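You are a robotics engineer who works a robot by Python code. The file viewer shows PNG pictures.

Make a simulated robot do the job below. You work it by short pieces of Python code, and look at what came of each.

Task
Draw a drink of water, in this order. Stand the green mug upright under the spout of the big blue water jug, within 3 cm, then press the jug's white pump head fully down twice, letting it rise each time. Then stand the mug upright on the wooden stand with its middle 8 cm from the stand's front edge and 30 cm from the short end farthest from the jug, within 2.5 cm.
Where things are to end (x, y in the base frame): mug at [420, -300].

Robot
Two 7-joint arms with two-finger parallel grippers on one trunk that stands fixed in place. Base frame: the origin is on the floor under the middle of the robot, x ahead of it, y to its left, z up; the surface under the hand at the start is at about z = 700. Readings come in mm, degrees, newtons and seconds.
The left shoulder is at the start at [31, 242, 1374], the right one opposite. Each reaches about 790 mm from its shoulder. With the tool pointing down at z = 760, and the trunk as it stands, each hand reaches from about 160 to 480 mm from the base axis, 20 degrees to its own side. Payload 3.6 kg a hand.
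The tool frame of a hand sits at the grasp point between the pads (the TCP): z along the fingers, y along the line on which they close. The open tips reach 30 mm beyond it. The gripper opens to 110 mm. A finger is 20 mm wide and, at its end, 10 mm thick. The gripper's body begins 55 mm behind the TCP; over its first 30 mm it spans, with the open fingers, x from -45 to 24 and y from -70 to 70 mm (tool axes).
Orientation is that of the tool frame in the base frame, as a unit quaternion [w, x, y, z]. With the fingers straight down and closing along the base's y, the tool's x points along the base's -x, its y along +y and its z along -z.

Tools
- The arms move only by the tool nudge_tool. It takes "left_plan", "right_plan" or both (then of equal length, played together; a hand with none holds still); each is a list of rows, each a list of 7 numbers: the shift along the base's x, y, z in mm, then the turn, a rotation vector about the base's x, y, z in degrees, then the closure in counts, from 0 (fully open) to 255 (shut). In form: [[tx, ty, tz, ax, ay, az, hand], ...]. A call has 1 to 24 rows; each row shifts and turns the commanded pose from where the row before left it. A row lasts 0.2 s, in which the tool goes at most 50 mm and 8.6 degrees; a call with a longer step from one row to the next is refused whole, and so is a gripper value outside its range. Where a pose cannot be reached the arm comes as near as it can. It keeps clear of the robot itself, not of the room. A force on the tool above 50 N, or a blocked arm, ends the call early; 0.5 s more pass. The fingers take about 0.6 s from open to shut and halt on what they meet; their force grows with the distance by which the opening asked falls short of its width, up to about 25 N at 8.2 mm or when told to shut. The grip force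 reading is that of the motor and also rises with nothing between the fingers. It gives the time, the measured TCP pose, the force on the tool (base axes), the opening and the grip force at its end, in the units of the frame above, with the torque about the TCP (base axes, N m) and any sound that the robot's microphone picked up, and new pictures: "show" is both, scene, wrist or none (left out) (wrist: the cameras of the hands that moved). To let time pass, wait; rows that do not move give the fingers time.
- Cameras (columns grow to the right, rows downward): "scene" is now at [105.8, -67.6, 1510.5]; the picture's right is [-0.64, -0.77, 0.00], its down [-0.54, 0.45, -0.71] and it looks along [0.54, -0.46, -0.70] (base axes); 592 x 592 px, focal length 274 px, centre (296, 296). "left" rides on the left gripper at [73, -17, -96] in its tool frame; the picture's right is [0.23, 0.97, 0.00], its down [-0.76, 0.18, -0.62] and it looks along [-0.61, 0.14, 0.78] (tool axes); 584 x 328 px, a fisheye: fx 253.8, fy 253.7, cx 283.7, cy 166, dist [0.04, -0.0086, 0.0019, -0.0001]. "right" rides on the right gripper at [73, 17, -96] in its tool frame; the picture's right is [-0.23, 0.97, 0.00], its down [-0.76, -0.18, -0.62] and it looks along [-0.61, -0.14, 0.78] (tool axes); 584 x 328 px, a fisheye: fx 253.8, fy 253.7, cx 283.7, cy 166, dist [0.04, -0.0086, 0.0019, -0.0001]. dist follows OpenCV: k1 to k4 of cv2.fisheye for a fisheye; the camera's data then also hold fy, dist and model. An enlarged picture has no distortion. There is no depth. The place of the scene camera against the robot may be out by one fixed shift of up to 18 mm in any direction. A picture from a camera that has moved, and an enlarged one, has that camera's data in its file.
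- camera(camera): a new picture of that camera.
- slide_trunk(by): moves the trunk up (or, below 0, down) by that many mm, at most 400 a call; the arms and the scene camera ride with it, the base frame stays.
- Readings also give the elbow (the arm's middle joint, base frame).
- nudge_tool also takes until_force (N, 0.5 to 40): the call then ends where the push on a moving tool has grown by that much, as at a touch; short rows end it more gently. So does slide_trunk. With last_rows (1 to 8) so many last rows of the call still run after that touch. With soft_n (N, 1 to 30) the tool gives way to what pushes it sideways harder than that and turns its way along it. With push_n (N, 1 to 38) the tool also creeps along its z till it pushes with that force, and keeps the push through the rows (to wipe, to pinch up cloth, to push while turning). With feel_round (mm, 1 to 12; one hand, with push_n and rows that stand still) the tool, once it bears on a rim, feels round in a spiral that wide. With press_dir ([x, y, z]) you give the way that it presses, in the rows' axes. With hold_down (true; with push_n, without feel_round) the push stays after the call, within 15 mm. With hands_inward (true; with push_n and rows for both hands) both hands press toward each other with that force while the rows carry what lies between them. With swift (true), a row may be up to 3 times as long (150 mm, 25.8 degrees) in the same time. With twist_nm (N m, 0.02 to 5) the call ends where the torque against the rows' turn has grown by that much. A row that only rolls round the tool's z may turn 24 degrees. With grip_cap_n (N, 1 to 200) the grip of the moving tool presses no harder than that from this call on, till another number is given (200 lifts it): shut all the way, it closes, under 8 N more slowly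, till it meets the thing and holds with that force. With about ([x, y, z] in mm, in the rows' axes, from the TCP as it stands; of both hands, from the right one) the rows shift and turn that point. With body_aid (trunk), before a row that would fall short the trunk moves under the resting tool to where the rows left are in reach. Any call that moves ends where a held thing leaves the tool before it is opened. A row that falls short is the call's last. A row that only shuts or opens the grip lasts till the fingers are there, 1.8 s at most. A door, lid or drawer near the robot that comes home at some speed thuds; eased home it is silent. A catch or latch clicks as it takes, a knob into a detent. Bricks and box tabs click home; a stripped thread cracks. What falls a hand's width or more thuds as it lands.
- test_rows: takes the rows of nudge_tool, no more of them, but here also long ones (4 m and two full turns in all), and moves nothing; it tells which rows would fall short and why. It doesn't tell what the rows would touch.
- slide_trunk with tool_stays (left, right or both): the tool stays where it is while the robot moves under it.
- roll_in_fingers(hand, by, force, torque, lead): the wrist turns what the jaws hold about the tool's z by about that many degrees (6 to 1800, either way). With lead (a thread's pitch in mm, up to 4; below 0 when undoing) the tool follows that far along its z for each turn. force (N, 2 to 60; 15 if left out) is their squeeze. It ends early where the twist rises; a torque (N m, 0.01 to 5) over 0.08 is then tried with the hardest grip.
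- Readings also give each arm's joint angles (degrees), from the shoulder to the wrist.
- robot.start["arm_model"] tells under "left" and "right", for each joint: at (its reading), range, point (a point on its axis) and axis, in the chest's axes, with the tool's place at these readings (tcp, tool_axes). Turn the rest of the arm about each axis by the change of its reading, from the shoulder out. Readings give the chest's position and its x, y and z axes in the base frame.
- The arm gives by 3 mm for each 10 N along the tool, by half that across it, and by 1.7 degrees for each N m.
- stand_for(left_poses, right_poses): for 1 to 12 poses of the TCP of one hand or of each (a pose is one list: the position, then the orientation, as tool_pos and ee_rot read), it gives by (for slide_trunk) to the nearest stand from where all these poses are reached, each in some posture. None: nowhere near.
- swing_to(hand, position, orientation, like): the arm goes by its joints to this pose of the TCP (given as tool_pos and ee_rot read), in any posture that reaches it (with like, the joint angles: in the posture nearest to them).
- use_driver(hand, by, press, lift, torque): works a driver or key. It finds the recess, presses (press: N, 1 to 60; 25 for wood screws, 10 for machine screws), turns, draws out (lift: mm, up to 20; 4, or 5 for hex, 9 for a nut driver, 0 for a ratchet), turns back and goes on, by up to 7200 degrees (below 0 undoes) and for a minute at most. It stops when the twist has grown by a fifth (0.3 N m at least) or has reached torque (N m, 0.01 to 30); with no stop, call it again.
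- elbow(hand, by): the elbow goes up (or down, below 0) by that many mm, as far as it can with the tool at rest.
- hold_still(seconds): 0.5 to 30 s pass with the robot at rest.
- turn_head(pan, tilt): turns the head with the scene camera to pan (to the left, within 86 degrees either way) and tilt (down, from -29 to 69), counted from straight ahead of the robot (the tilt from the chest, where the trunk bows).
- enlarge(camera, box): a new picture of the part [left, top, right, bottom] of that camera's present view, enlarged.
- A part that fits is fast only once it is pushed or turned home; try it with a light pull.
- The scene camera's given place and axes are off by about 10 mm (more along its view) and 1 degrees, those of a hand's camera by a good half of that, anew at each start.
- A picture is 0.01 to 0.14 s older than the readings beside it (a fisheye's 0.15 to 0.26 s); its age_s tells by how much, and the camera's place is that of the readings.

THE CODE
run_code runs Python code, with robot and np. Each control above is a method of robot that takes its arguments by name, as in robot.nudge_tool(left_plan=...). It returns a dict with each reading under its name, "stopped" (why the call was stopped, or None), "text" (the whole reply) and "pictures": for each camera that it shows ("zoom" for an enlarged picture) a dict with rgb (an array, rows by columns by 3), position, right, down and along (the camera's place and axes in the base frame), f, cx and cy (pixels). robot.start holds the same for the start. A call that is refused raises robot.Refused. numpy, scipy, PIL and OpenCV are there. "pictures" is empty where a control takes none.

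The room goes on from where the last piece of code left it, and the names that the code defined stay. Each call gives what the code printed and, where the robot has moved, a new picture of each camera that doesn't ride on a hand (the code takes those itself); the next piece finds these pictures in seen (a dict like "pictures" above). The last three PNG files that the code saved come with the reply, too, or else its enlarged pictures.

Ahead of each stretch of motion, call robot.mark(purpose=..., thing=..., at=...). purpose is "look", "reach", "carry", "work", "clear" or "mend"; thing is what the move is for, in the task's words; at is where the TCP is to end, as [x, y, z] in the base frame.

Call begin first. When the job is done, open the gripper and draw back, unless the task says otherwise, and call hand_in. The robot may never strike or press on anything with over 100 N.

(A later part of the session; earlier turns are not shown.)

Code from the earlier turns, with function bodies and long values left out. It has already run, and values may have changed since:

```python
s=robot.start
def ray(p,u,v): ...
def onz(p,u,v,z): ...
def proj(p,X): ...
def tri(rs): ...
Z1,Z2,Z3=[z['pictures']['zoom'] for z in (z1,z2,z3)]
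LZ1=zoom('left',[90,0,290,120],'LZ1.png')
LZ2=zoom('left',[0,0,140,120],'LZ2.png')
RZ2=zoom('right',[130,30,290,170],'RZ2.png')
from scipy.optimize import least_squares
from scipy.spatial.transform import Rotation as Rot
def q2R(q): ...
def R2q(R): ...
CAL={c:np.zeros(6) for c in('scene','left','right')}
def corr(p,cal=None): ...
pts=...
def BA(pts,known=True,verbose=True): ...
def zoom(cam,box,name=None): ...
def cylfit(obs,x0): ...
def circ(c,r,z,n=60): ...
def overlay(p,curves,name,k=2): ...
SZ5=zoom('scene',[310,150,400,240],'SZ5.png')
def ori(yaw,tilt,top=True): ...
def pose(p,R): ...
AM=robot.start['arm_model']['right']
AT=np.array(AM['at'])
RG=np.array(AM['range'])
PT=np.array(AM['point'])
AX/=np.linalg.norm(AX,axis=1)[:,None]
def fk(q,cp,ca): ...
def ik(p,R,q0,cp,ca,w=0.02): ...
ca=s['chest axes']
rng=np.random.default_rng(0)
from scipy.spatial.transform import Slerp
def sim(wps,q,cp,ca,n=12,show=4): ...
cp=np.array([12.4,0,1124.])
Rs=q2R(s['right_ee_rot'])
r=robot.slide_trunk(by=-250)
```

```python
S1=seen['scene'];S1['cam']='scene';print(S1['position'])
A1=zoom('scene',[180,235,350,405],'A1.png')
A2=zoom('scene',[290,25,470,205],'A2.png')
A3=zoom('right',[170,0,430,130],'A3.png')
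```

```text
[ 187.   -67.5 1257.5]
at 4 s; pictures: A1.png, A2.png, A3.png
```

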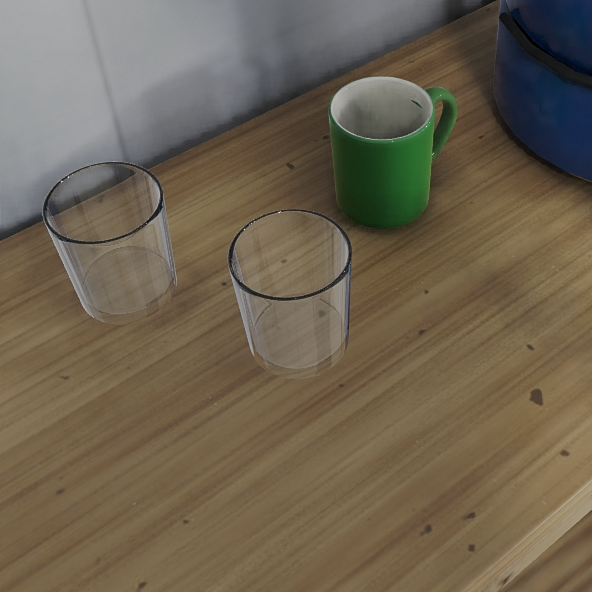

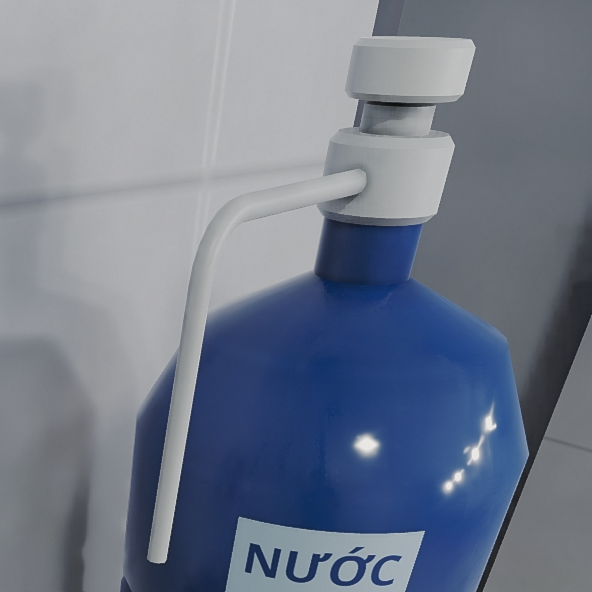

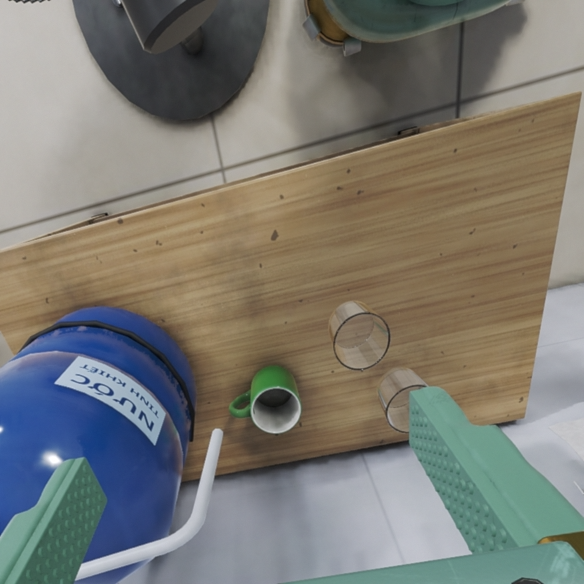

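```python
A4=zoom('left',[40,20,290,160],'A4.png')
A5=zoom('scene',[105,200,465,560],'A5.png')
A6=zoom('scene',[375,25,455,105],'A6.png')
```

```text
at 4 s; pictures: A4.png, A5.png, A6.png
```

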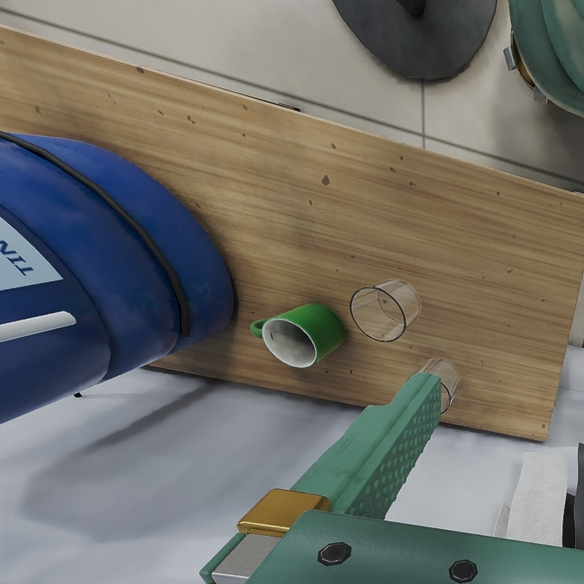

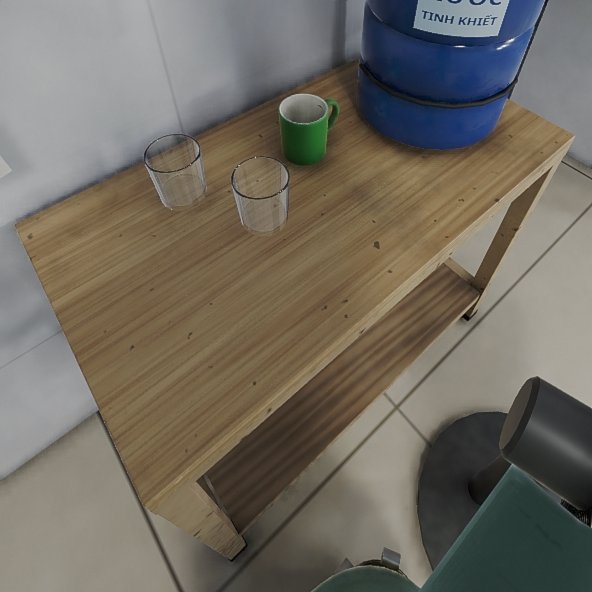

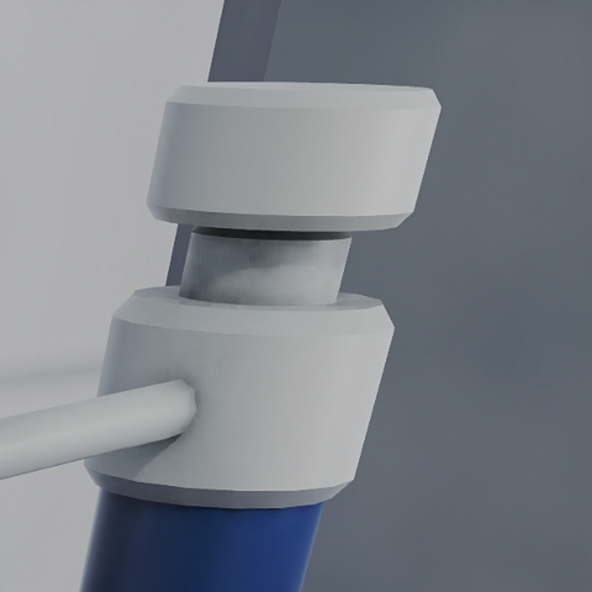

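```python
add={'knot':[(A1,536,397),(A3,274.5,235),(A4,325.5,180)],
'k2':[(A1,565,453),(A3,281,197),(A4,333,146)],
'k3':[(A1,530,347),(A3,261,265.5),(A4,310.5,203)],
'k4':[(A1,470,515.5),(A3,339,187),(A4,391,168)],
'k5':[(A1,426,529),(A3,359.5,191),(A4,411,184)],
'k6':[(A3,120.5,221.5),(A4,140,69.5)],
'mugrim':[(A1,381.5,108),(A3,275.5,410.5),(A4,289,343)],
'g1':[(A1,103,202)],
'g2':[(A1,290.5,254),(A3,361.5,341),(A4,378,314.5)],
'bl':[(A5,15,224),(A3,525,417),(A4,546,441)],
'fl':[(A5,145,508),(A3,582,91.5)],
'fr':[(A5,575,136)],
'spout':[(A2,157,558),(A3,217.5,432),(A4,71,318)],
'root':[(A2,357,180)],
'head':[(A6,305,87)]}
for k,v in add.items(): pts[k]+=v
pts['head'][0]=(SZ5,318,116)
BA(pts,False)
cal,P=BA(pts,True); CAL.update(cal)
print('jug',cylfit([(Z2,198,455),(Z2,409,478),(Z2,202,390),(Z2,440,375),(Z2,467,285),(LZ1,60,393),(LZ1,165,348),(LZ2,170,362),(LZ2,300,547),(LZ2,260,371),(RZ2,482,330),(RZ2,225,226),(A2,129,490),(A2,500,540)],[560,-675,135]))
print('head',cylfit([(Z2,328,65),(Z2,404,70),(A6,157,150),(A6,428,155),(LZ2,40,464),(LZ2,108,524),(RZ2,224,441)],[560,-675,35]))
def axisz(p,u,v,c=(567,-684),rad=0):
    o,d=ray(corr(p),u,v); t=((np.array(c)-o[:2])@d[:2])/(d[:2]@d[:2])-rad/np.linalg.norm(d[:2]); return o+t*d
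print('top',axisz(A6,305,87),'head bottom',axisz(A6,280,229,rad=28),'collar top',axisz(A6,255,308,rad=31))
```

```text
cost 29.139260502343674 zt 697.0813205380689
scene [7.05, 7.4, 13.74, -0.31, 0.52, -0.16]
left [1.94, -1.15, -2.32, 0.42, -0.26, 0.14]
right [0.53, 5.92, -3.17, 0.69, 0.48, -0.21]
knot [ 405.9 -385.4  697.1]
k2 [ 364.5 -368.8  697. ]
k3 [ 438.4 -412.1  697.1]
k4 [ 371.4 -292.   697.1]
k5 [ 382.2 -265.7  697.1]
k6 [ 342.8 -590.7  697.1]
mugrim [ 622.2 -428.8  791. ]
g1 [ 668.7 -221.6  786. ]
g2 [ 548.1 -291.4  786.2]
bl [775.7   0.  697.1]
fl [340.4   1.5 697.1]
fr [ 339.2 -830.8  697. ]
spout [ 540. -488.  994.]
head [ 565.  -682.2 1225.3]
root [ 563.2 -650.8 1165.7]
cost 29.231300362864296 zt 697.1067309535064
scene [7.54, 7.21, 14.07, -0.3, 0.49, -0.19]
left [1.47, -1.3, -2.38, 0.42, -0.24, 0.11]
right [0.1, 6.12, -2.97, 0.69, 0.5, -0.24]
knot [ 406.  -385.9  697.1]
k2 [ 364.6 -369.3  697.1]
k3 [ 438.6 -412.6  697.1]
k4 [ 371.5 -292.6  697.2]
k5 [ 382.3 -266.2  697.1]
k6 [ 343.1 -591.3  697.1]
mugrim [ 622.4 -429.2  791. ]
g1 [ 668.8 -222.   786. ]
g2 [ 548.2 -291.8  786.2]
bl [775.5  -0.2 697.1]
fl [340.3   0.9 697.1]
fr [ 339.7 -831.4  697. ]
spout [ 540.2 -488.4  994. ]
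head [ 565.4 -682.5 1225.4]
root [ 563.5 -651.2 1165.7]
jug (array([ 567.5, -686.8,  133.6]), array([ 0.9,  1.7, -1. ,  1.4,  1.1,  1.5, -0.5, -1.3, -4. , -1.6,  1.4,
       -3.3,  2. ,  1.8]))
head (array([ 570.6, -689.2,   32.6]), array([-0.3,  1. , -0.2,  0. ,  0.4,  0.6, -1.4]))
top [ 567.3 -683.8 1224.4] head bottom [ 550.9 -661.1 1200. ] collar top [ 550.6 -657.7 1185.3]
at 4 s; pictures: none, as the robot has not moved
```

```python
from math import comb
JUG=np.array([567.5,-686]);SP=np.array([540,-488.]);MUG=np.array([622.3,-429.]);G1=np.array([669,-222.]);G2=np.array([548,-292.])
def bez(cps,t):
    n=len(cps)-1; return sum(comb(n,i)*t**i*(1-t)**(n-i)*np.array(c,float) for i,c in enumerate(cps))
def prof(n,a=3,b=3):
    v=np.array([min(1,(i+1)/(a+1),(n-i)/(b+1)) for i in range(n)]); return np.cumsum(v)/v.sum()
def path(cps,Ra,Rb,n,a=3,b=3,rw=(0,1)):
    tt=np.linspace(0,1,300);C=np.array([bez(cps,t) for t in tt]);L=np.r_[0,np.cumsum(np.linalg.norm(np.diff(C,axis=0),axis=1))];L/=L[-1]
    sl=Slerp([0,1],Rot.from_matrix([Ra,Rb]))
    return [(bez(cps,np.interp(u,L,tt)),sl(np.clip((u-rw[0])/(rw[1]-rw[0]),0,1)).as_matrix()) for u in prof(n,a,b)]
def rows(start,ps,g):
    out=[];p0,R0_=start
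    for i,(p,R) in enumerate(ps):
        out.append([float(v) for v in np.r_[p-p0,np.degrees(Rot.from_matrix(R@R0_.T).as_rotvec())]]+[int(g[i] if hasattr(g,'__len__') else g)]);p0,R0_=p,R
    a=np.array(out);print('rows',len(a),'max step %.1f mm %.1f deg'%(np.linalg.norm(a[:,:3],axis=1).max(),np.linalg.norm(a[:,3:6],axis=1).max()))
    return out
def cur(r): return np.array(r['right_tool_pos'],float),q2R(r['right_ee_rot'])
def box(x,y,z,n=5): return np.array(np.meshgrid(np.linspace(*x,n),np.linspace(*y,n),np.linspace(*z,n))).reshape(3,-1).T
def handpts(w=110): return np.vstack([box((-10,10),(w/2,w/2+12),(-55,30)),box((-10,10),(-w/2-12,-w/2),(-55,30)),box((-45,24),(-70,70),(-85,-55),7),box((-50,45),(-70,70),(-135,-85),7),box((45,100),(-15,50),(-125,-80)),box((-50,50),(-50,50),(-250,-135))])
def dcyl(X,c,r,z0,z1):
    dr=np.linalg.norm(X[:,:2]-c,axis=1)-r;dz=np.maximum(z0-X[:,2],X[:,2]-z1)
    return np.where((dr<0)&(dz<0),np.maximum(dr,dz),np.hypot(np.maximum(dr,0),np.maximum(dz,0))).min()
def clear(ps,w=110,mug=None):
    X=np.vstack([handpts(w)@R.T+p for p,R in ps])
    d=dict(jug=dcyl(X,JUG,138,700,1110),pump=dcyl(X,JUG,38,1100,1227),spout=dcyl(X,SP,8,990,1175),g1=dcyl(X,G1,40,700,790),g2=dcyl(X,G2,40,700,790),table=X[:,2].min()-700)
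    if mug is not None: d['mug']=dcyl(X,mug,40,700,795)
    print({k:round(float(v)) for k,v in d.items()})
Rg=ori(-55,48);G=np.r_[MUG,763]-6*Rg[:,2];PRE=G-110*Rg[:,2]
st=cur(r)
ps=path([st[0],[400,-350,1130],PRE-140*Rg[:,2],PRE],st[1],Rg,22,2,3,rw=(0,0.93))
clear(ps,mug=MUG);clear(path([PRE,G],Rg,Rg,8),mug=MUG)
pl=rows(st,ps,0)
print(robot.test_rows(right_plan=pl)['text'])
cp=np.array(r['chest position']);ca=r['chest axes'];q=np.array(r['right_joint angles'])
for i,(p_,R_) in enumerate(ps):
    q,e=ik(p_,R_,q,cp,ca,0.05)
    if i%3==0: print(p_,q,round(e,1),fk(q,cp,ca)[2][3],fk(q,cp,ca)[2][5])
```

```text
{'jug': 123, 'pump': 223, 'spout': 71, 'g1': 84, 'g2': 64, 'table': 120, 'mug': 51}
{'jug': 62, 'pump': 264, 'spout': 67, 'g1': 57, 'g2': 18, 'table': 38, 'mug': 11}
rows 22 max step 27.7 mm 7.1 deg
right hand would fall short: row 5, 6, 7, 8, 9, 10, 11, 12, 13, 14, 15, 16, 17, 18, 19, 20, 21, 22 (row 5: joint 2, 6 at its end (1 is at the shoulder); short by 5.0 mm and 1.0 degrees; another posture of the arm reaches the last pose; with body_aid the robot looks for a place from which the rows are in reach)
[ 396.8 -420.6 1322.8] [151.5 -13.6  85.9  69.6 -26.3 160.5  36.7] 0.0 [ 293.4 -195.2 1359.9] [ 399.4 -417.1 1512.8]
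[ 403.7 -395.7 1253.6] [129.5 -23.   64.8  89.  -10.5 155.1  10.9] 0.1 [ 351.7 -142.5 1271.2] [ 413.2 -368.5 1441.4]
[ 421.4 -369.8 1176.6] [102.3 -23.   42.7 102.7  -2.6 164.  -22.2] 18.5 [ 388.3 -136.4 1146.1] [ 431.1 -329.3 1357.7]
[ 447.9 -348.3 1100.8] [ 78.6 -23.   27.4 111.8  14.4 164.  -32.2] 25.1 [ 372.2 -130.5 1030.7] [ 448.6 -279.4 1267. ]
[ 481.6 -333.8 1026.1] [ 61.1 -23.   17.1 115.   29.9 164.  -35.5] 0.0 [ 331.6 -126.2  953.9] [ 460.1 -237.2 1188.3]
[ 520.3 -330.7  952.7] [ 45.9  -7.5   2.9 112.6  56.7 164.  -30.5] 0.0 [ 290.2 -200.6  882.2] [ 474.7 -225.1 1104. ]
[ 560.2 -346.7  881.8] [ 38.3  11.5  -9.3 106.2 104.5 138.3  -2.2] 0.1 [ 255.4 -297.7  860.8] [ 488.4 -242.2 1023.4]
[ 577.8 -365.4  849.2] [ 37.2  11.6  -7.   99.5 114.9 123.8   7.7] 0.0 [ 250.2 -299.5  858.1] [ 504.8 -261.2  990.3]
at 4 s; pictures: scene
```

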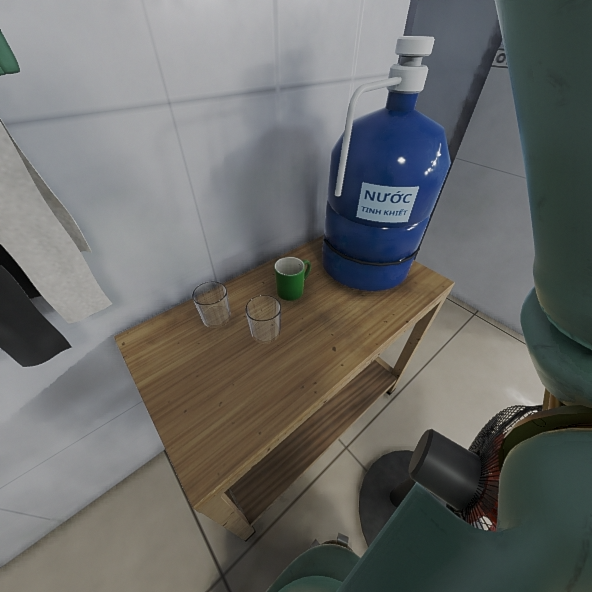

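```python
def rbez(Rs,t):
    Rs=[Rot.from_matrix(R) for R in Rs]
    while len(Rs)>1: Rs=[Rot.from_rotvec(t*(b*a.inv()).as_rotvec())*a for a,b in zip(Rs[:-1],Rs[1:])]
    return Rs[0].as_matrix()
def path2(cps,Rs,n,a=2,b=3,k=4.0):
    tt=np.linspace(0,1,120);C=np.array([bez(cps,t) for t in tt]);RR=Rot.from_matrix([rbez(Rs,t) for t in tt])
    dl=np.hypot(np.linalg.norm(np.diff(C,axis=0),axis=1),k*np.degrees((RR[1:]*RR[:-1].inv()).magnitude()))
    L=np.r_[0,np.cumsum(dl)];L/=L[-1]
    ts=np.interp(prof(n,a,b),L,tt)
    return [(bez(cps,t),rbez(Rs,t)) for t in ts]
def simp(ps,r,every=3):
    cp=np.array(r['chest position']);ca=r['chest axes'];q=np.array(r['right_joint angles'])
    for i,(p_,R_) in enumerate(ps):
        q,e=ik(p_,R_,q,cp,ca,0.05)
        if i%every==0 or i==len(ps)-1: J=fk(q,cp,ca)[2];print(p_,q,round(e,1),J[3],J[5])
q0=np.array(r['right_joint angles']);q1=np.array([37.2,11.6,-7,99.5,114.9,123.8,7.7])
for t in np.linspace(0,1,7):
    p_,R_,J=fk(q0*(1-t)+q1*t,cp,ca);print(p_,np.round(R_[:,2]*100),np.round(R_[:,0]*100),J[5])
Rm=ori(-20,38)@Rot.from_euler('z',70,degrees=True).as_matrix()
print(Rm)
ps=path2([st[0],[530,-345,1200],PRE-130*Rg[:,2]+[20,-20,0],PRE],[st[1],Rm,Rg],24,1,3)
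clear(ps,mug=MUG);pl=rows(st,ps,0);simp(ps,r)
print(robot.test_rows(right_plan=pl)['text'])
```

```text
[ 395.9 -422.7 1333. ] [  -0.   -0. -100.] [-100.   -0.    0.] [ 396.6 -422.1 1523. ]
[ 436.  -465.7 1256.6] [  -0.   -4. -100.] [-100.   -4.    1.] [ 436.9 -458.7 1446.4]
[ 463.6 -505.5 1195. ] [ -0. -21. -98.] [-99. -15.   4.] [ 464.5 -465.3 1380.6]
[ 494.7 -529.7 1146.7] [  1. -46. -89.] [-92. -35.  17.] [ 493.8 -442.8 1315.7]
[ 539.9 -521.2 1091.7] [  9. -66. -75.] [-69. -58.  43.] [ 523.8 -395.8 1233.6]
[ 584.5 -466.4  997.5] [ 25. -71. -66.] [-21. -71.  68.] [ 536.3 -332.  1122.9]
[ 578.  -365.   849.4] [ 38. -55. -74.] [ 43. -61.  67.] [ 504.8 -260.9  990.6]
[[-0.1 -0.7  0.7]
 [-1.  -0.1 -0.3]
 [ 0.3 -0.7 -0.6]]
{'jug': 123, 'pump': 208, 'spout': 58, 'g1': 84, 'g2': 64, 'table': 120, 'mug': 51}
rows 24 max step 26.4 mm 6.9 deg
[ 403.5 -419.7 1324.5] [150.4 -13.8  84.2  69.1 -23.7 160.3  36.5] 0.0 [ 297.  -194.1 1356.7] [ 401.8 -413.1 1514.4]
[ 441.6 -396.5 1276.7] [132.8 -23.   66.6  84.1   4.8 146.8  25.6] 0.0 [ 343.2 -142.9 1285.2] [ 419.3 -359.4 1461.7]
[ 474.4 -375.8 1219.5] [107.7 -23.   42.   97.7  12.4 164.   -8.3] 0.5 [ 384.7 -136.2 1173.9] [ 429.4 -318.1 1394.7]
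[ 502.  -358.8 1154.1] [ 88.6 -22.9  30.3 108.9  29.6 164.  -18.6] 0.0 [ 384.5 -132.  1079.7] [ 435.6 -288.8 1317.7]
[ 524.7 -346.4 1082. ] [ 69.3 -17.9  19.7 116.1  49.  164.  -22.4] 0.0 [ 360.7 -153.4  984. ] [ 442.  -271.1 1235.7]
[ 543.3 -340.5 1005.7] [ 51.4  -3.1   6.5 117.9  73.4 164.  -15.5] 0.0 [ 314.  -226.3  900.7] [ 451.8 -262.3 1152.7]
[ 559.3 -343.6  928.7] [ 40.7   7.4  -1.8 113.3 105.  141.2   5.4] 0.0 [ 267.7 -279.6  865.4] [ 468.6 -259.3 1072.8]
[ 573.6 -358.6  864.1] [ 36.9   9.7  -4.8 103.3 113.7 125.5   7.6] 0.0 [ 249.6 -290.4  855.8] [ 495.  -260.3 1006.5]
[ 577.8 -365.4  849.2] [ 37.   10.5  -5.9  99.5 114.2 123.1   7. ] 0.0 [ 250.1 -293.8  856.8] [ 504.8 -261.2  990.3]
right hand would fall short: row 6, 7, 8, 9, 10, 11, 12, 13, 14, 15, 16, 17, 18, 19, 20, 21, 22, 23, 24 (row 6: the arm would meet the other arm; short by 7.0 mm and 2.0 degrees; another posture of the arm reaches the last pose; with body_aid the robot looks for a place from which the rows are in reach)
at 4 s; pictures: scene
```

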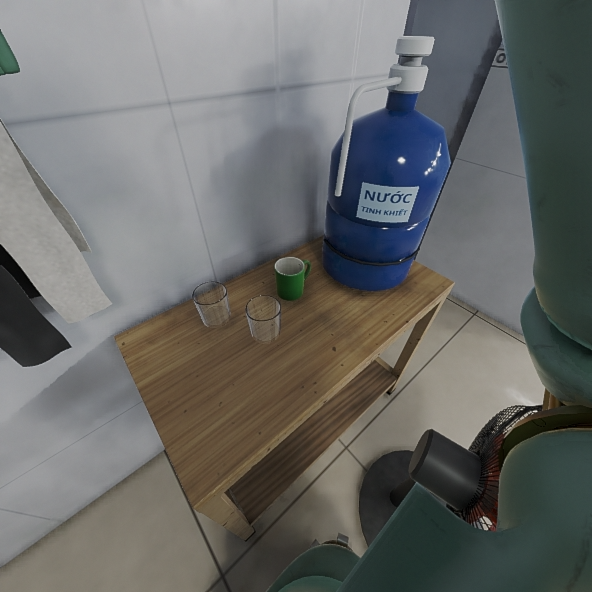

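```python
import io,contextlib,time
def quiet(f,*a,**k):
    with contextlib.redirect_stdout(io.StringIO()): return f(*a,**k)
def mind(ps,w=110):
    X=np.vstack([handpts(w)@R.T+p for p,R in ps])
    return min(dcyl(X,JUG,138,700,1110),dcyl(X,SP,8,990,1175),dcyl(X,G2,40,700,790))
t0=time.time();good=[];n=0
rng=np.random.default_rng(1)
while time.time()-t0<50 and n<40:
    c1=[rng.uniform(380,560),rng.uniform(-540,-380),rng.uniform(1000,1200)]
    c2=PRE-110*Rg[:,2]+[rng.uniform(-80,20),rng.uniform(-80,0),rng.uniform(-50,0)]
    e=(rng.uniform(-60,20),rng.uniform(20,70),rng.uniform(40,110))
    Rm=ori(e[0],e[1])@Rot.from_euler('z',e[2],degrees=True).as_matrix()
    ps=path2([st[0],c1,c2,PRE],[st[1],Rm,Rg],24,1,3)
    d=mind(ps)
    if d<40: continue
    pl=quiet(rows,st,ps,0);n+=1
    t=robot.test_rows(right_plan=pl)['text']
    print(np.round(c1),np.round(c2),np.round(e),round(d),t[t.find('(row'):][:70] if '(row' in t else t)
    if 'would fall short' not in t: good.append((c1,c2,e,ps,pl))
```

```text
[ 472. -388. 1029.] [ 550. -360.  902.] [ 6. 40. 78.] 40 (row 20: the arm would meet the other arm; short by 15.0 mm and 5.0 de
[ 385. -419. 1108.] [ 489. -322.  896.] [-24.  27.  68.] 63 (row 6: the arm would meet the other arm; short by 18.0 mm and 5.0 deg
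[ 387. -455. 1092.] [ 462. -334.  924.] [-13.  33.  99.] 58 (row 7: the arm would meet the other arm; short by 23.0 mm and 5.0 deg
[ 432. -415. 1050.] [ 463. -308.  908.] [ 2. 46. 83.] 59 (row 7: the arm would meet the other arm; short by 16.0 mm and 4.0 deg
[ 465. -412. 1129.] [ 512. -316.  891.] [-52.  40.  50.] 43 (row 6: the arm would meet the other arm; short by 9.0 mm and 2.0 degr
[ 410. -394. 1031.] [ 531. -360.  899.] [-16.  66.  40.] 54 (row 19: joint 2, 3 at its end (1 is at the shoulder); short by 17.0 m
[ 409. -425. 1079.] [ 484. -308.  894.] [-3. 68. 93.] 60 (row 16: joint 2, 3 at its end (1 is at the shoulder); short by 12.0 m
[ 397. -395. 1151.] [ 473. -319.  896.] [-9. 38. 55.] 59 (row 7: the arm would meet the other arm; short by 22.0 mm and 7.0 deg
[ 419. -444. 1106.] [ 500. -339.  922.] [-43.  45.  47.] 43 (row 7: the arm would meet the other arm; short by 18.0 mm and 5.0 deg
[ 437. -425. 1007.] [ 459. -382.  924.] [-33.  36.  96.] 40 (row 6: the arm would meet the other arm; short by 22.0 mm and 4.0 deg
[ 415. -394. 1194.] [ 527. -315.  895.] [-7. 66. 43.] 61 (row 9: the arm would meet the other arm; short by 23.0 mm and 7.0 deg
[ 408. -384. 1183.] [ 470. -307.  894.] [11. 65. 42.] 53 (row 9: the arm would meet the other arm; short by 22.0 mm and 7.0 deg
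[ 381. -458. 1145.] [ 531. -329.  925.] [ 0. 66. 69.] 50 (row 19: joint 2, 3 at its end (1 is at the shoulder); short by 19.0 m
[ 478. -435. 1023.] [ 468. -307.  922.] [  6.  67. 107.] 41 every row is in reach
[ 451. -419. 1128.] [ 512. -331.  897.] [ 9. 40. 50.] 46 (row 8: the arm would meet the other arm; short by 18.0 mm and 6.0 deg
[ 431. -387. 1131.] [ 492. -344.  920.] [ 3. 61. 60.] 61 (row 8: the arm would meet the other arm; short by 12.0 mm and 4.0 deg
[ 388. -388. 1042.] [ 503. -311.  894.] [-42.  69. 103.] 64 (row 12: joint 2, 3 at its end (1 is at the shoulder); short by 24.0 m
[ 447. -402. 1061.] [ 488. -337.  894.] [-15.  58.  60.] 53 (row 16: joint 2, 3 at its end (1 is at the shoulder); short by 13.0 m
[ 493. -380. 1120.] [ 495. -313.  882.] [-36.  58.  51.] 50 (row 12: joint 2, 3 at its end (1 is at the shoulder); short by 7.0 mm
[ 445. -404. 1069.] [ 480. -314.  885.] [ 9. 36. 55.] 57 (row 7: the arm would meet the other arm; short by 19.0 mm and 6.0 deg
[ 422. -395. 1056.] [ 554. -361.  894.] [-33.  44.  54.] 46 (row 6: the arm would meet the other arm; short by 8.0 mm and 2.0 degr
[ 427. -399. 1186.] [ 471. -350.  902.] [ 6. 53. 69.] 60 (row 8: the arm would meet the other arm; short by 9.0 mm and 3.0 degr
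[ 384. -388. 1128.] [ 504. -349.  888.] [-55.  54. 105.] 57 (row 5: the arm would meet the other arm; short by 15.0 mm and 2.0 deg
[ 442. -390. 1113.] [ 546. -311.  926.] [-20.  49.  77.] 54 (row 6: the arm would meet the other arm; short by 5.0 mm and 1.0 degr
[ 384. -389. 1030.] [ 511. -331.  920.] [-17.  52.  98.] 64 (row 6: the arm would meet the other arm; short by 15.0 mm and 3.0 deg
[ 444. -420. 1146.] [ 544. -330.  911.] [20. 52. 67.] 44 (row 20: joint 2, 3 at its end (1 is at the shoulder); short by 19.0 m
[ 406. -412. 1044.] [ 503. -366.  919.] [-40.  33.  41.] 52 every row is in reach
[ 431. -386. 1040.] [ 496. -376.  909.] [-2. 54. 41.] 54 (row 7: the arm would meet the other arm; short by 6.0 mm and 2.0 degr
[ 410. -384. 1115.] [ 468. -383.  911.] [-57.  23.  69.] 58 (row 5: the arm would meet the other arm; short by 18.0 mm and 4.0 deg
[ 390. -508. 1013.] [ 501. -310.  889.] [11. 36. 92.] 41 every row is in reach
[ 458. -383. 1030.] [ 519. -369.  898.] [-36.  61.  81.] 42 (row 16: joint 2, 3 at its end (1 is at the shoulder); short by 22.0 m
[ 439. -390. 1066.] [ 534. -371.  905.] [-30.  34.  57.] 45 (row 6: the arm would meet the other arm; short by 15.0 mm and 4.0 deg
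[ 385. -451. 1030.] [ 485. -347.  893.] [15. 36. 79.] 57 (row 8: the arm would meet the other arm; short by 14.0 mm and 4.0 deg
[ 444. -434. 1120.] [ 464. -338.  883.] [-21.  47. 107.] 45 (row 15: joint 2, 3 at its end (1 is at the shoulder); short by 25.0 m
[ 423. -429. 1121.] [ 537. -330.  891.] [-49.  37.  53.] 41 every row is in reach
[ 471. -396. 1103.] [ 489. -315.  893.] [-16.  64. 101.] 51 (row 14: joint 2, 3 at its end (1 is at the shoulder); short by 11.0 m
[ 507. -384. 1100.] [ 459. -346.  906.] [ 3. 66. 51.] 46 (row 18: joint 2, 3 at its end (1 is at the shoulder); short by 6.0 mm
[ 420. -434. 1044.] [ 474. -363.  904.] [-44.  45. 106.] 40 (row 13: joint 2, 3 at its end (1 is at the shoulder); short by 24.0 m
[ 482. -416. 1117.] [ 479. -321.  907.] [-13.  65.  87.] 42 (row 16: joint 2, 3 at its end (1 is at the shoulder); short by 18.0 m
[ 401. -429. 1058.] [ 535. -340.  908.] [-49.  21. 108.] 44 (row 5: the arm would meet the other arm; short by 16.0 mm and 3.0 deg
at 4 s; pictures: scene
```

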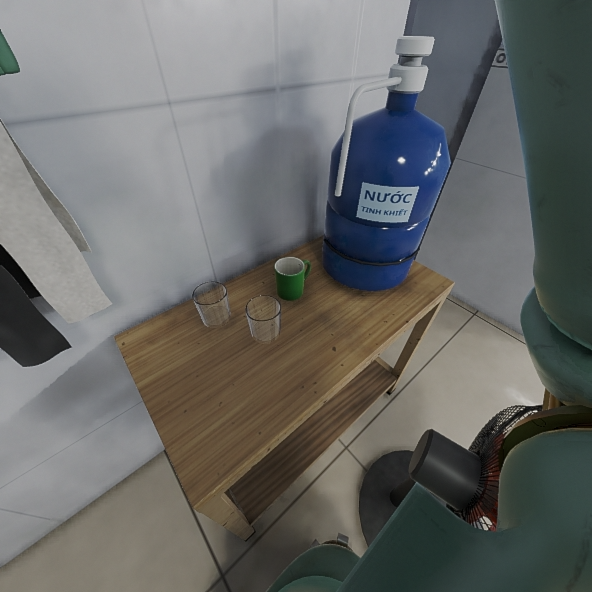

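```python
def armclear(J):
    X=np.vstack([np.linspace(J[3],J[5],8),np.linspace(J[1],J[3],6)])
    lh=dcyl(X,np.array([412,-22]),80,1228,1500)-55
    return min(dcyl(X,SP,8,990,1175),dcyl(X,JUG,138,700,1110))-55,lh
res=[]
for pos in ([480,-320,900],[500,-290,910],[450,-340,900],[520,-330,880],[550,-330,880],PRE):
  for yaw,tilt in ((-55,48),(-30,48),(-10,48),(-30,60)):
    for seed in ([37,11,-7,99,115,124,8],[35,-12,20,99,90,110,-10],[45,-20,35,99,70,110,-20],[45,35,-35,99,140,124,20]):
        R_=ori(yaw,tilt);q1,e=ik(np.array(pos,float),R_,np.array(seed,float),cp,ca,0.05)
        if e>1: continue
        F=[fk(q0*(1-t)+q1*t,cp,ca) for t in np.linspace(0,1,20)]
        d=mind([(f[0],f[1]) for f in F]);ac=np.min([armclear(f[2]) for f in F],0)
        res.append((d,ac,pos,yaw,tilt,q1))
res.sort(key=lambda a:-a[0])
for a in res[:30]: print(round(a[0]),a[1],a[2],a[3],a[4],a[5])
```

```text
91 [134.4  45.6] [500, -290, 910] -55 48 [ 76.2  46.9 -73.9 121.3 141.4 164.   40. ]
58 [134.8  81.5] [480, -320, 900] -55 48 [ 65.3  51.9 -64.1 126.  135.7 164.   34.7]
36 [134.8  87.7] [450, -340, 900] -55 48 [ 59.5  57.6 -59.8 132.7 135.3 164.   34.9]
19 [126.4  87.7] [450, -340, 900] -30 60 [ 31.3  52.9 -19.4 134.8 161.  139.7  15.7]
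15 [126.6  87.7] [450, -340, 900] -30 48 [ 25.2  52.9 -21.4 139.8 150.2 131.6  22.2]
9 [126.7  87.7] [480, -320, 900] -30 48 [ 34.7  48.6 -29.4 134.1 147.  134.4  20.3]
6 [66.1 29.9] [450, -340, 900] -30 60 [ 35.5 -23.   26.1 134.8  91.3 141.3 -73.6]
6 [66.1 29.9] [450, -340, 900] -30 60 [ 35.5 -23.   26.1 134.8  91.3 141.3 -73.5]
6 [76.5 32.1] [450, -340, 900] -55 48 [ 26.1 -23.   12.  132.6  90.1 117.8 -26.5]
6 [76.5 32.1] [450, -340, 900] -55 48 [ 26.1 -23.   12.  132.7  90.1 117.8 -26.5]
4 [132.1  87.7] [500, -290, 910] -30 48 [ 44.8  44.8 -38.2 130.4 142.4 141.4  18.1]
4 [111.9  83.2] [500, -290, 910] -30 48 [ 32.1  25.2 -18.4 130.4 118.2 148.8 -12.9]
3 [73.2 49.5] [450, -340, 900] -55 48 [ 24.1 -10.    4.4 132.7  86.6 134.4 -27. ]
1 [71.3 29.3] [480, -320, 900] -30 60 [ 36.6 -23.   21.7 129.1  92.4 137.4 -64.9]
1 [71.3 29.3] [480, -320, 900] -30 60 [ 36.6 -23.   21.7 129.1  92.5 137.4 -64.9]
1 [86.2 30.6] [480, -320, 900] -55 48 [ 29.  -23.    9.1 126.   87.8 117.4 -21.5]
1 [86.2 30.6] [480, -320, 900] -55 48 [ 29.  -23.    9.1 126.   87.8 117.4 -21.4]
1 [123.   87.7] [480, -320, 900] -30 60 [ 40.3  48.8 -27.6 129.1 157.9 141.5  14.9]
-1 [87.7 28.6] [500, -290, 910] -30 60 [ 37.7 -23.   15.4 125.4  88.7 139.2 -60.1]
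-1 [87.7 28.6] [500, -290, 910] -30 60 [ 37.7 -23.   15.3 125.4  88.7 139.2 -60.1]
-1 [62.  32.4] [450, -340, 900] -30 48 [ 25.2 -23.   21.4 139.8 112.4 119.  -53.3]
-2 [105.   29.1] [500, -290, 910] -55 48 [ 31.7 -23.    4.1 121.3  82.4 121.5 -19. ]
-2 [105.   29.1] [500, -290, 910] -55 48 [ 31.7 -23.    4.1 121.3  82.5 121.5 -19. ]
-2 [99.7 87.7] [520, -330, 880] -30 48 [ 34.3  43.1 -26.6 124.1 149.6 124.4  19.7]
-2 [90.7 87.7] [550, -330, 880] -30 48 [ 38.3  39.7 -27.1 117.4 150.4 121.5  18.2]
-2 [104.1  86.3] [480, -320, 900] -10 48 [ 19.7  41.6  -7.8 136.  164.  115.7   2. ]
-2 [63.3 41. ] [450, -340, 900] -30 60 [ 32.3 -16.4  21.4 134.8  89.6 150.  -73.3]
-2 [99.5 84.3] [450, -340, 900] -10 48 [ 10.5  37.3   3.9 140.8 164.  117.   -6.3]
-2 [97.9 82.8] [480, -320, 900] -30 48 [ 24.5  26.3 -10.6 134.1 124.9 141.7 -11.3]
-3 [129.2  87.7] [500, -290, 910] -30 60 [ 49.8  45.1 -36.2 125.4 154.5 146.6  14.5]
at 4 s; pictures: none, as the robot has not moved
```

```python
Rp=ori(-92,48);U=np.r_[SP+[0,2],763]-6*Rp[:,2]
Rq=ori(-42,38)
rest=[(G,Rg),(U+[0,0,15],Rp),(U-100*Rp[:,2],Rp),(np.array([450,-450,1000.]),ori(-60,35)),(np.array([450,-560,1230.]),ori(-45,30)),(np.array([550,-668,1275.]),Rq),(np.array([550,-668,1225.]),Rq),(np.array([450,-560,1230.]),ori(-45,30)),(np.array([450,-450,1000.]),ori(-60,35)),(U-100*Rp[:,2],Rp),(U,Rp),(np.array([420,-300,768.]),ori(-30,48))]
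for c1,c2,e,ps,pl in good:
    print(np.round(c1),np.round(c2),np.round(e))
    print(robot.test_rows(right_plan=quiet(rows,st,ps[1::2]+rest,0))['text'])
    simp(ps,r,4)
print(robot.test_rows(right_plan=pl).keys())
```

```text
[ 478. -435. 1023.] [ 468. -307.  922.] [  6.  67. 107.]
every row is in reach
[ 400.2 -424.2 1317.6] [150.1 -13.2  84.3  70.4 -23.5 160.   36.2] 0.0 [ 298.5 -197.1 1355.9] [ 399.3 -422.1 1507.6]
[ 427.2 -420.6 1208.4] [129.3 -21.   72.   94.3  10.8 140.5  21.4] 0.0 [ 356.9 -154.4 1269.3] [ 409.4 -408.7 1397.2]
[ 450.9 -404.9 1104.9] [101.5 -23.   56.6 109.9  25.3 152.1 -12.6] 0.0 [ 390.3 -140.6 1136.4] [ 418.1 -383.9 1290.9]
[ 474.  -379.6 1010.8] [ 74.2 -23.   42.9 118.   39.2 164.  -34.3] 2.3 [ 364.5 -136.5 1004.4] [ 430.  -347.1 1191.9]
[ 504.1 -355.1  930.2] [ 47.4 -12.6  20.9 117.8  66.5 164.  -30. ] 0.0 [ 293.5 -182.   888.7] [ 448.7 -299.2 1103.2]
[ 553.3 -354.7  867.6] [ 36.7   4.6   0.7 106.5 105.7 133.8  -0.3] 0.0 [ 250.  -265.5  852.6] [ 485.8 -264.3 1020.5]
[ 577.8 -365.4  849.2] [ 36.8   6.5  -2.2  99.5 111.9 120.3   4.7] 0.0 [ 250.  -274.5  853.6] [ 504.8 -261.2  990.3]
[ 406. -412. 1044.] [ 503. -366.  919.] [-40.  33.  41.]
every row is in reach
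[ 397.1 -423.3 1319.5] [149.8 -14.   83.3  70.9 -23.2 158.8  36.2] 0.0 [ 299.1 -192.9 1354.5] [ 398.1 -416.6 1509.4]
[ 405.  -417.3 1224.4] [119.5 -23.   55.6  99.1   9.6 142.5  12. ] 0.1 [ 371.4 -140.4 1227.9] [ 396.4 -366.2 1407.3]
[ 421.6 -408.1 1131.6] [ 89.  -23.   36.2 118.9  29.7 145.7 -12.7] 0.0 [ 385.2 -134.1 1079.6] [ 391.5 -323.  1298.8]
[ 449.1 -395.7 1041.6] [ 60.9 -19.8  24.1 129.3  55.7 144.7 -17.8] 0.0 [ 335.3 -145.5  947.5] [ 391.9 -292.3 1190.5]
[ 490.9 -380.7  955.7] [ 37.5  -4.7  10.  127.   86.4 140.1  -5.8] 0.0 [ 253.8 -219.8  854.4] [ 410.7 -274.5 1091.4]
[ 550.9 -367.3  876.1] [ 33.2   2.8   2.3 110.3 108.4 121.4   4.2] 0.0 [ 233.5 -256.7  843. ] [ 468.  -264.3 1012.6]
[ 577.8 -365.4  849.2] [ 36.7   3.6   0.5  99.5 110.5 118.    3.2] 0.0 [ 250.4 -260.   852.3] [ 504.8 -261.2  990.3]
[ 390. -508. 1013.] [ 501. -310.  889.] [11. 36. 92.]
every row is in reach
[ 396.4 -427.2 1318.1] [149.6 -13.4  82.5  71.5 -21.6 158.7  35.7] 0.0 [ 299.7 -196.  1354.6] [ 393.1 -423.  1508. ]
[ 400.  -444.  1210.9] [129.  -20.1  67.4 102.9  19.9 133.4  16.1] 0.0 [ 357.7 -158.  1270. ] [ 359.  -419.2 1394.8]
[ 415.5 -439.9 1106. ] [108.7 -23.   64.2 123.6  46.2 131.7 -13.7] 0.0 [ 387.4 -142.4 1170.3] [ 340.1 -407.2 1277.3]
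[ 445.9 -414.4 1007.9] [ 76.1 -23.   54.5 132.8  65.4 151.7 -39.3] 0.0 [ 367.7 -140.1 1008.7] [ 348.1 -381.4 1167.4]
[ 493.5 -375.9  923.3] [ 47.9 -23.   38.4 128.2 102.4 131.4 -21.2] 0.0 [ 284.6 -134.9  897.9] [ 391.  -335.  1078.1]
[ 555.4 -356.1  862.7] [ 39.6 -20.5  24.6 109.6 107.9 103.7  -8.7] 0.0 [ 254.6 -142.1  872.6] [ 470.1 -275.7 1012.3]
[ 577.8 -365.4  849.2] [ 40.7 -17.4  21.   99.5 102.7  97.7  -4.7] 0.0 [ 262.  -156.9  872.1] [ 504.8 -261.2  990.3]
[ 423. -429. 1121.] [ 537. -330.  891.] [-49.  37.  53.]
every row is in reach
[ 398.1 -424.  1320.3] [149.7 -13.8  83.2  70.5 -23.1 158.9  36.3] 0.0 [ 299.5 -193.8 1354.4] [ 399.  -416.6 1510.2]
[ 415.8 -419.  1228.4] [120.1 -23.   56.5  96.8  11.7 140.6  16.3] 0.1 [ 370.5 -140.6 1230.5] [ 405.9 -364.8 1410.2]
[ 442.4 -405.3 1134. ] [ 88.8 -23.   35.9 114.7  31.8 145.   -5.7] 0.0 [ 385.  -133.9 1078.7] [ 412.6 -318.2 1300.3]
[ 476.7 -386.1 1039.6] [ 61.2 -19.6  22.2 122.7  56.6 143.4  -7.1] 0.0 [ 336.7 -146.   949.1] [ 424.  -281.8 1189.4]
[ 517.4 -366.6  948.3] [ 40.5  -6.3   7.8 119.3  84.5 137.7   4.2] 0.0 [ 267.2 -210.   863.8] [ 445.5 -258.1 1086.7]
[ 562.2 -358.5  868.9] [ 35.    1.8   1.  106.1 106.6 121.    9.2] 0.0 [ 242.4 -250.5  847.3] [ 484.1 -253.5 1006.7]
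[ 577.8 -365.4  849.2] [ 36.7   4.1   0.1  99.5 110.7 118.4   3.5] 0.0 [ 250.3 -262.4  852.5] [ 504.8 -261.2  990.3]
dict_keys(['stopped', 'text', 'every row is in reach', 'pictures'])
at 4 s; pictures: scene
```

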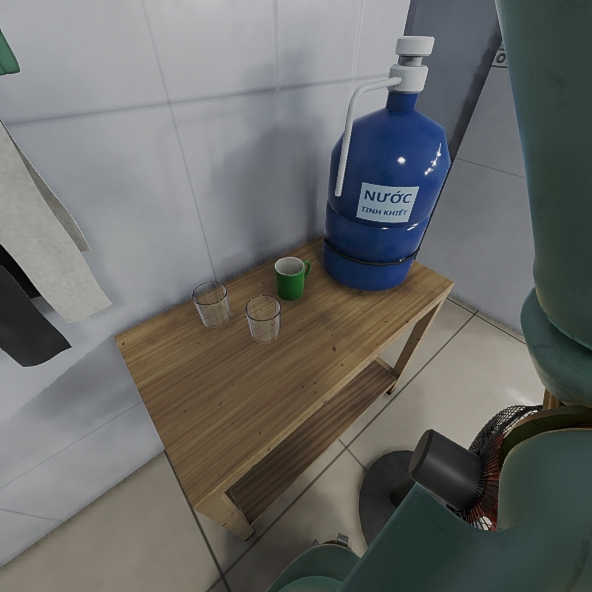

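```python
def show(r):
    print('stopped',r['stopped'])
    for k in r:
        if k.startswith('right_') or k in('clock','chest position') or 'sound' in k: print(k,r[k])
ps,pl=good[1][3],good[1][4]
robot.mark(purpose='reach',thing='green mug',at=[float(v) for v in G])
r=robot.nudge_tool(right_plan=pl,show='wrist');print(r['text'])
W1=r['pictures']['right'];W1['cam']='right'
overlay(W1,[circ(MUG,40,793),circ(MUG,40,700),circ(JUG,135,720),circ(SP,40,700)],'W1.png')
```

```text
clock: 9.1
left_tool_pos: [410.1, -20.4, 1256.0]
left_ee_rot: [0.0, 0.0, 1.0, -0.004]
left_contact_force: [0.7, -0.1, 0.3]
left_torque: [0.01, 0.06, -0.02]
left_grip_width: 110.2
left_grasp_force: 0.2
left_joint angles: [151.9, 3.7, -96.4, 70.8, -87.9, 129.1, -156.2]
left_elbow: [297.2, 234.6, 1358.9]
right_tool_pos: [578.7, -367.4, 848.4]
right_ee_rot: [0.166, 0.828, -0.432, 0.317]
right_contact_force: [-0.4, 0.2, -0.6]
right_torque: [0.05, -0.02, 0.0]
right_grip_width: 109.9
right_grasp_force: 0.0
right_joint angles: [36.8, 4.1, 0.1, 99.6, 110.6, 118.7, 3.2]
right_elbow: [247.9, -262.2, 854.2]
right joints allow a turn about the tool's z of: [170.0, -220.0]
trunk travel left (down, up): [-238.0, 525.0]
chest position: [75.0, 1.4, 1126.4]
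chest axes: [[0.9781, 0.0, -0.2082], [0.0, 1.0, 0.0001], [0.2082, -0.0001, 0.9781]]
head pan, tilt: [-40.0, 44.8]
at 9 s; pictures: scene, W1.png
```

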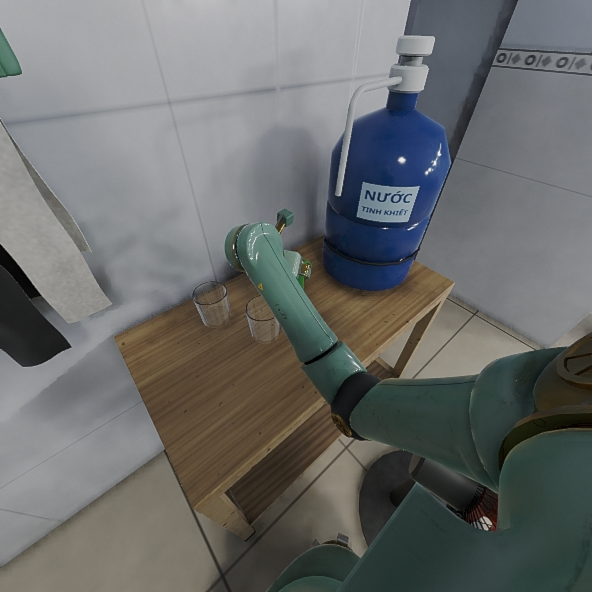

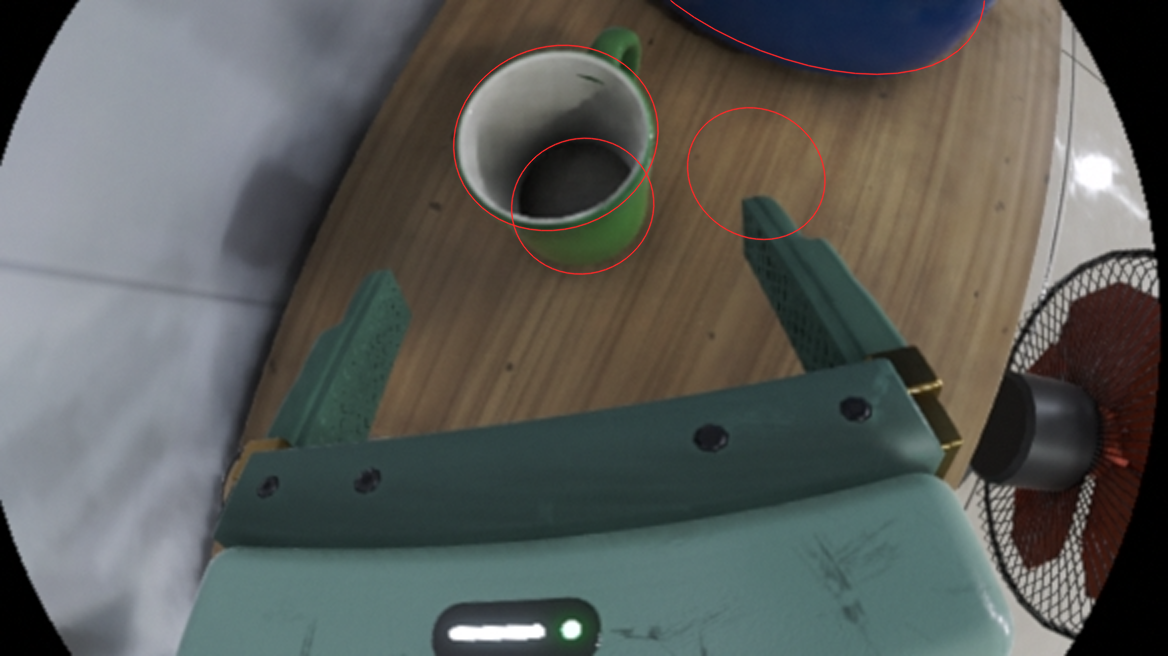

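```python
st=cur(r)
tips=[np.array([[-10,sy*55,30],[10,sy*55,30],[10,sy*55,-30],[-10,sy*55,-30],[-10,sy*55,30]])@st[1].T+st[0] for sy in(-1,1)]
B1=zoom('right',[160,0,420,200]);overlay(B1,tips+[circ(MUG,39,791),circ(MUG,37,698)],'B1.png')
B2=zoom('left',[40,0,280,150],'B2.png')
B3=zoom('scene',[190,190,350,350],'B3.png')
```

```text
at 9 s; pictures: B1.png, B2.png, B3.png
```

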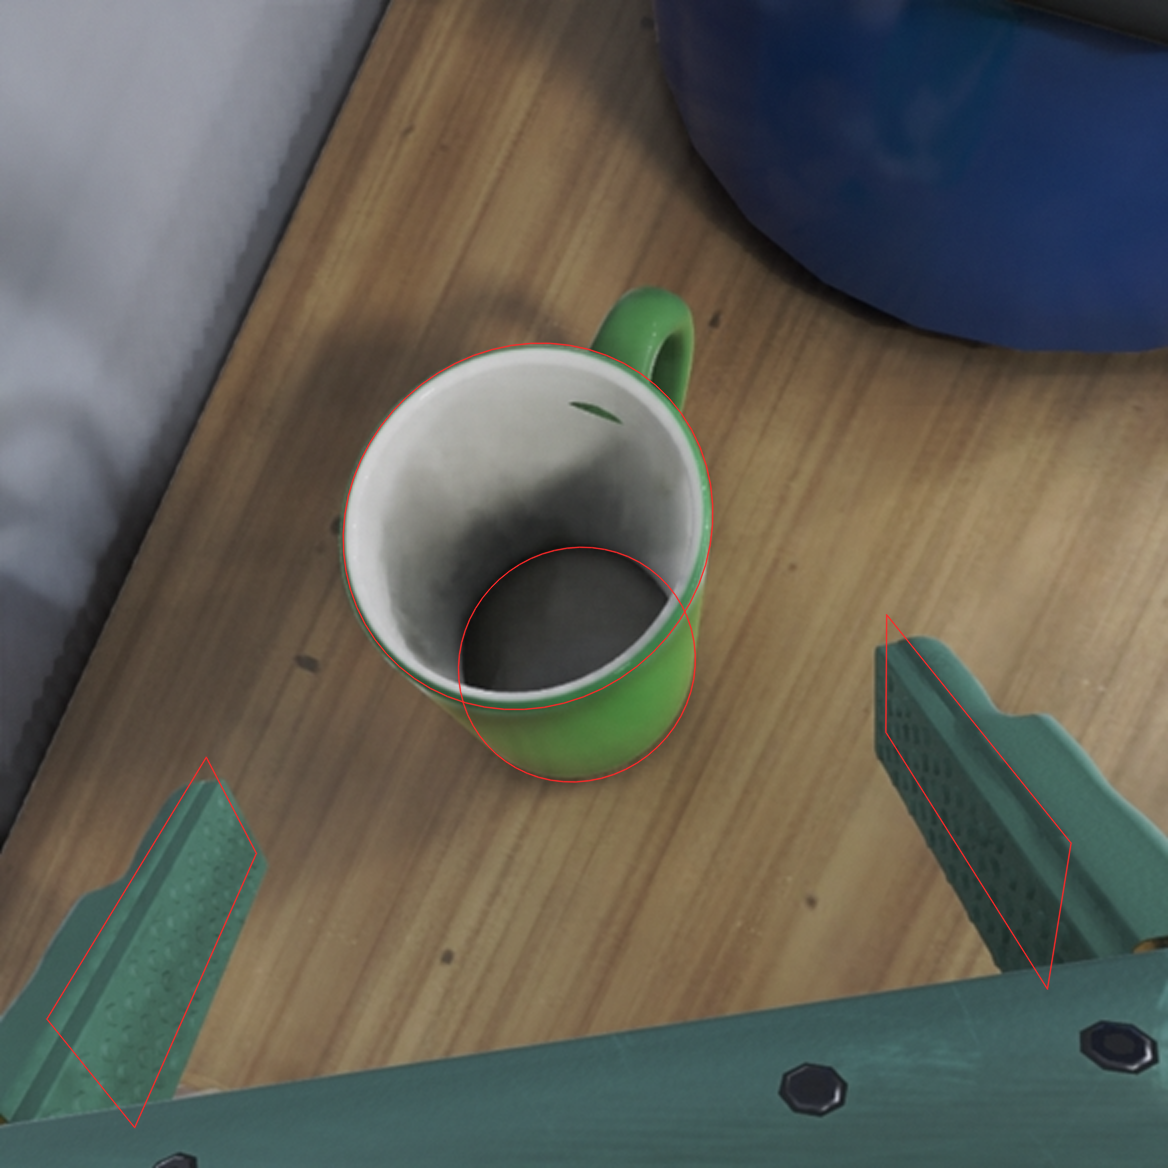

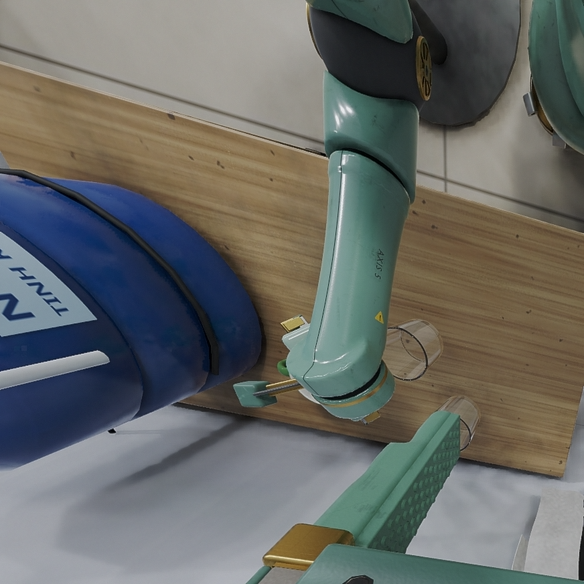

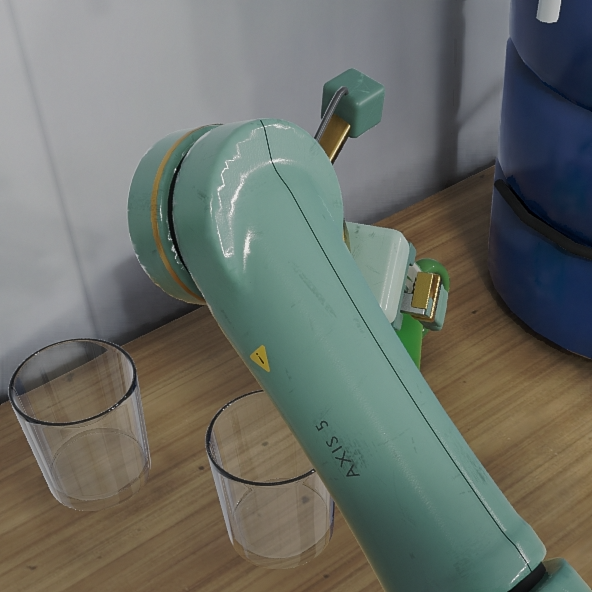

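```python
G=np.r_[MUG+[1,-1.5],762]-6*Rg[:,2]
ps=path([st[0],G],st[1],Rg,7,1,3)
pl=rows(st,ps,0)+[[0,0,0,0,0,0,255]]
robot.mark(purpose='reach',thing='green mug',at=[float(v) for v in G])
r=robot.nudge_tool(right_plan=pl,show='wrist');show(r);print(G)
W2=r['pictures']['right'];W2['cam']='right'
overlay(W2,[circ(MUG,39,791),circ(JUG,135,720),circ(SP,40,700)],'W2.png')
```

```text
rows 7 max step 22.0 mm 0.0 deg
stopped None
clock 11.8
right_tool_pos [620.9, -426.4, 767.9]
right_ee_rot [0.166, 0.828, -0.432, 0.317]
right_contact_force [1.6, -1.9, 2.0]
right_torque [0.05, 0.0, 0.01]
right_grip_width 78.6
right_grasp_force 24.6
right_joint angles [39.9, 7.2, 5.7, 76.7, 126.2, 90.9, 20.5]
right_elbow [263.0, -284.7, 860.3]
chest position [75.0, 1.3, 1126.5]
[ 621.  -427.2  766.5]
at 12 s; pictures: scene, W2.png
```

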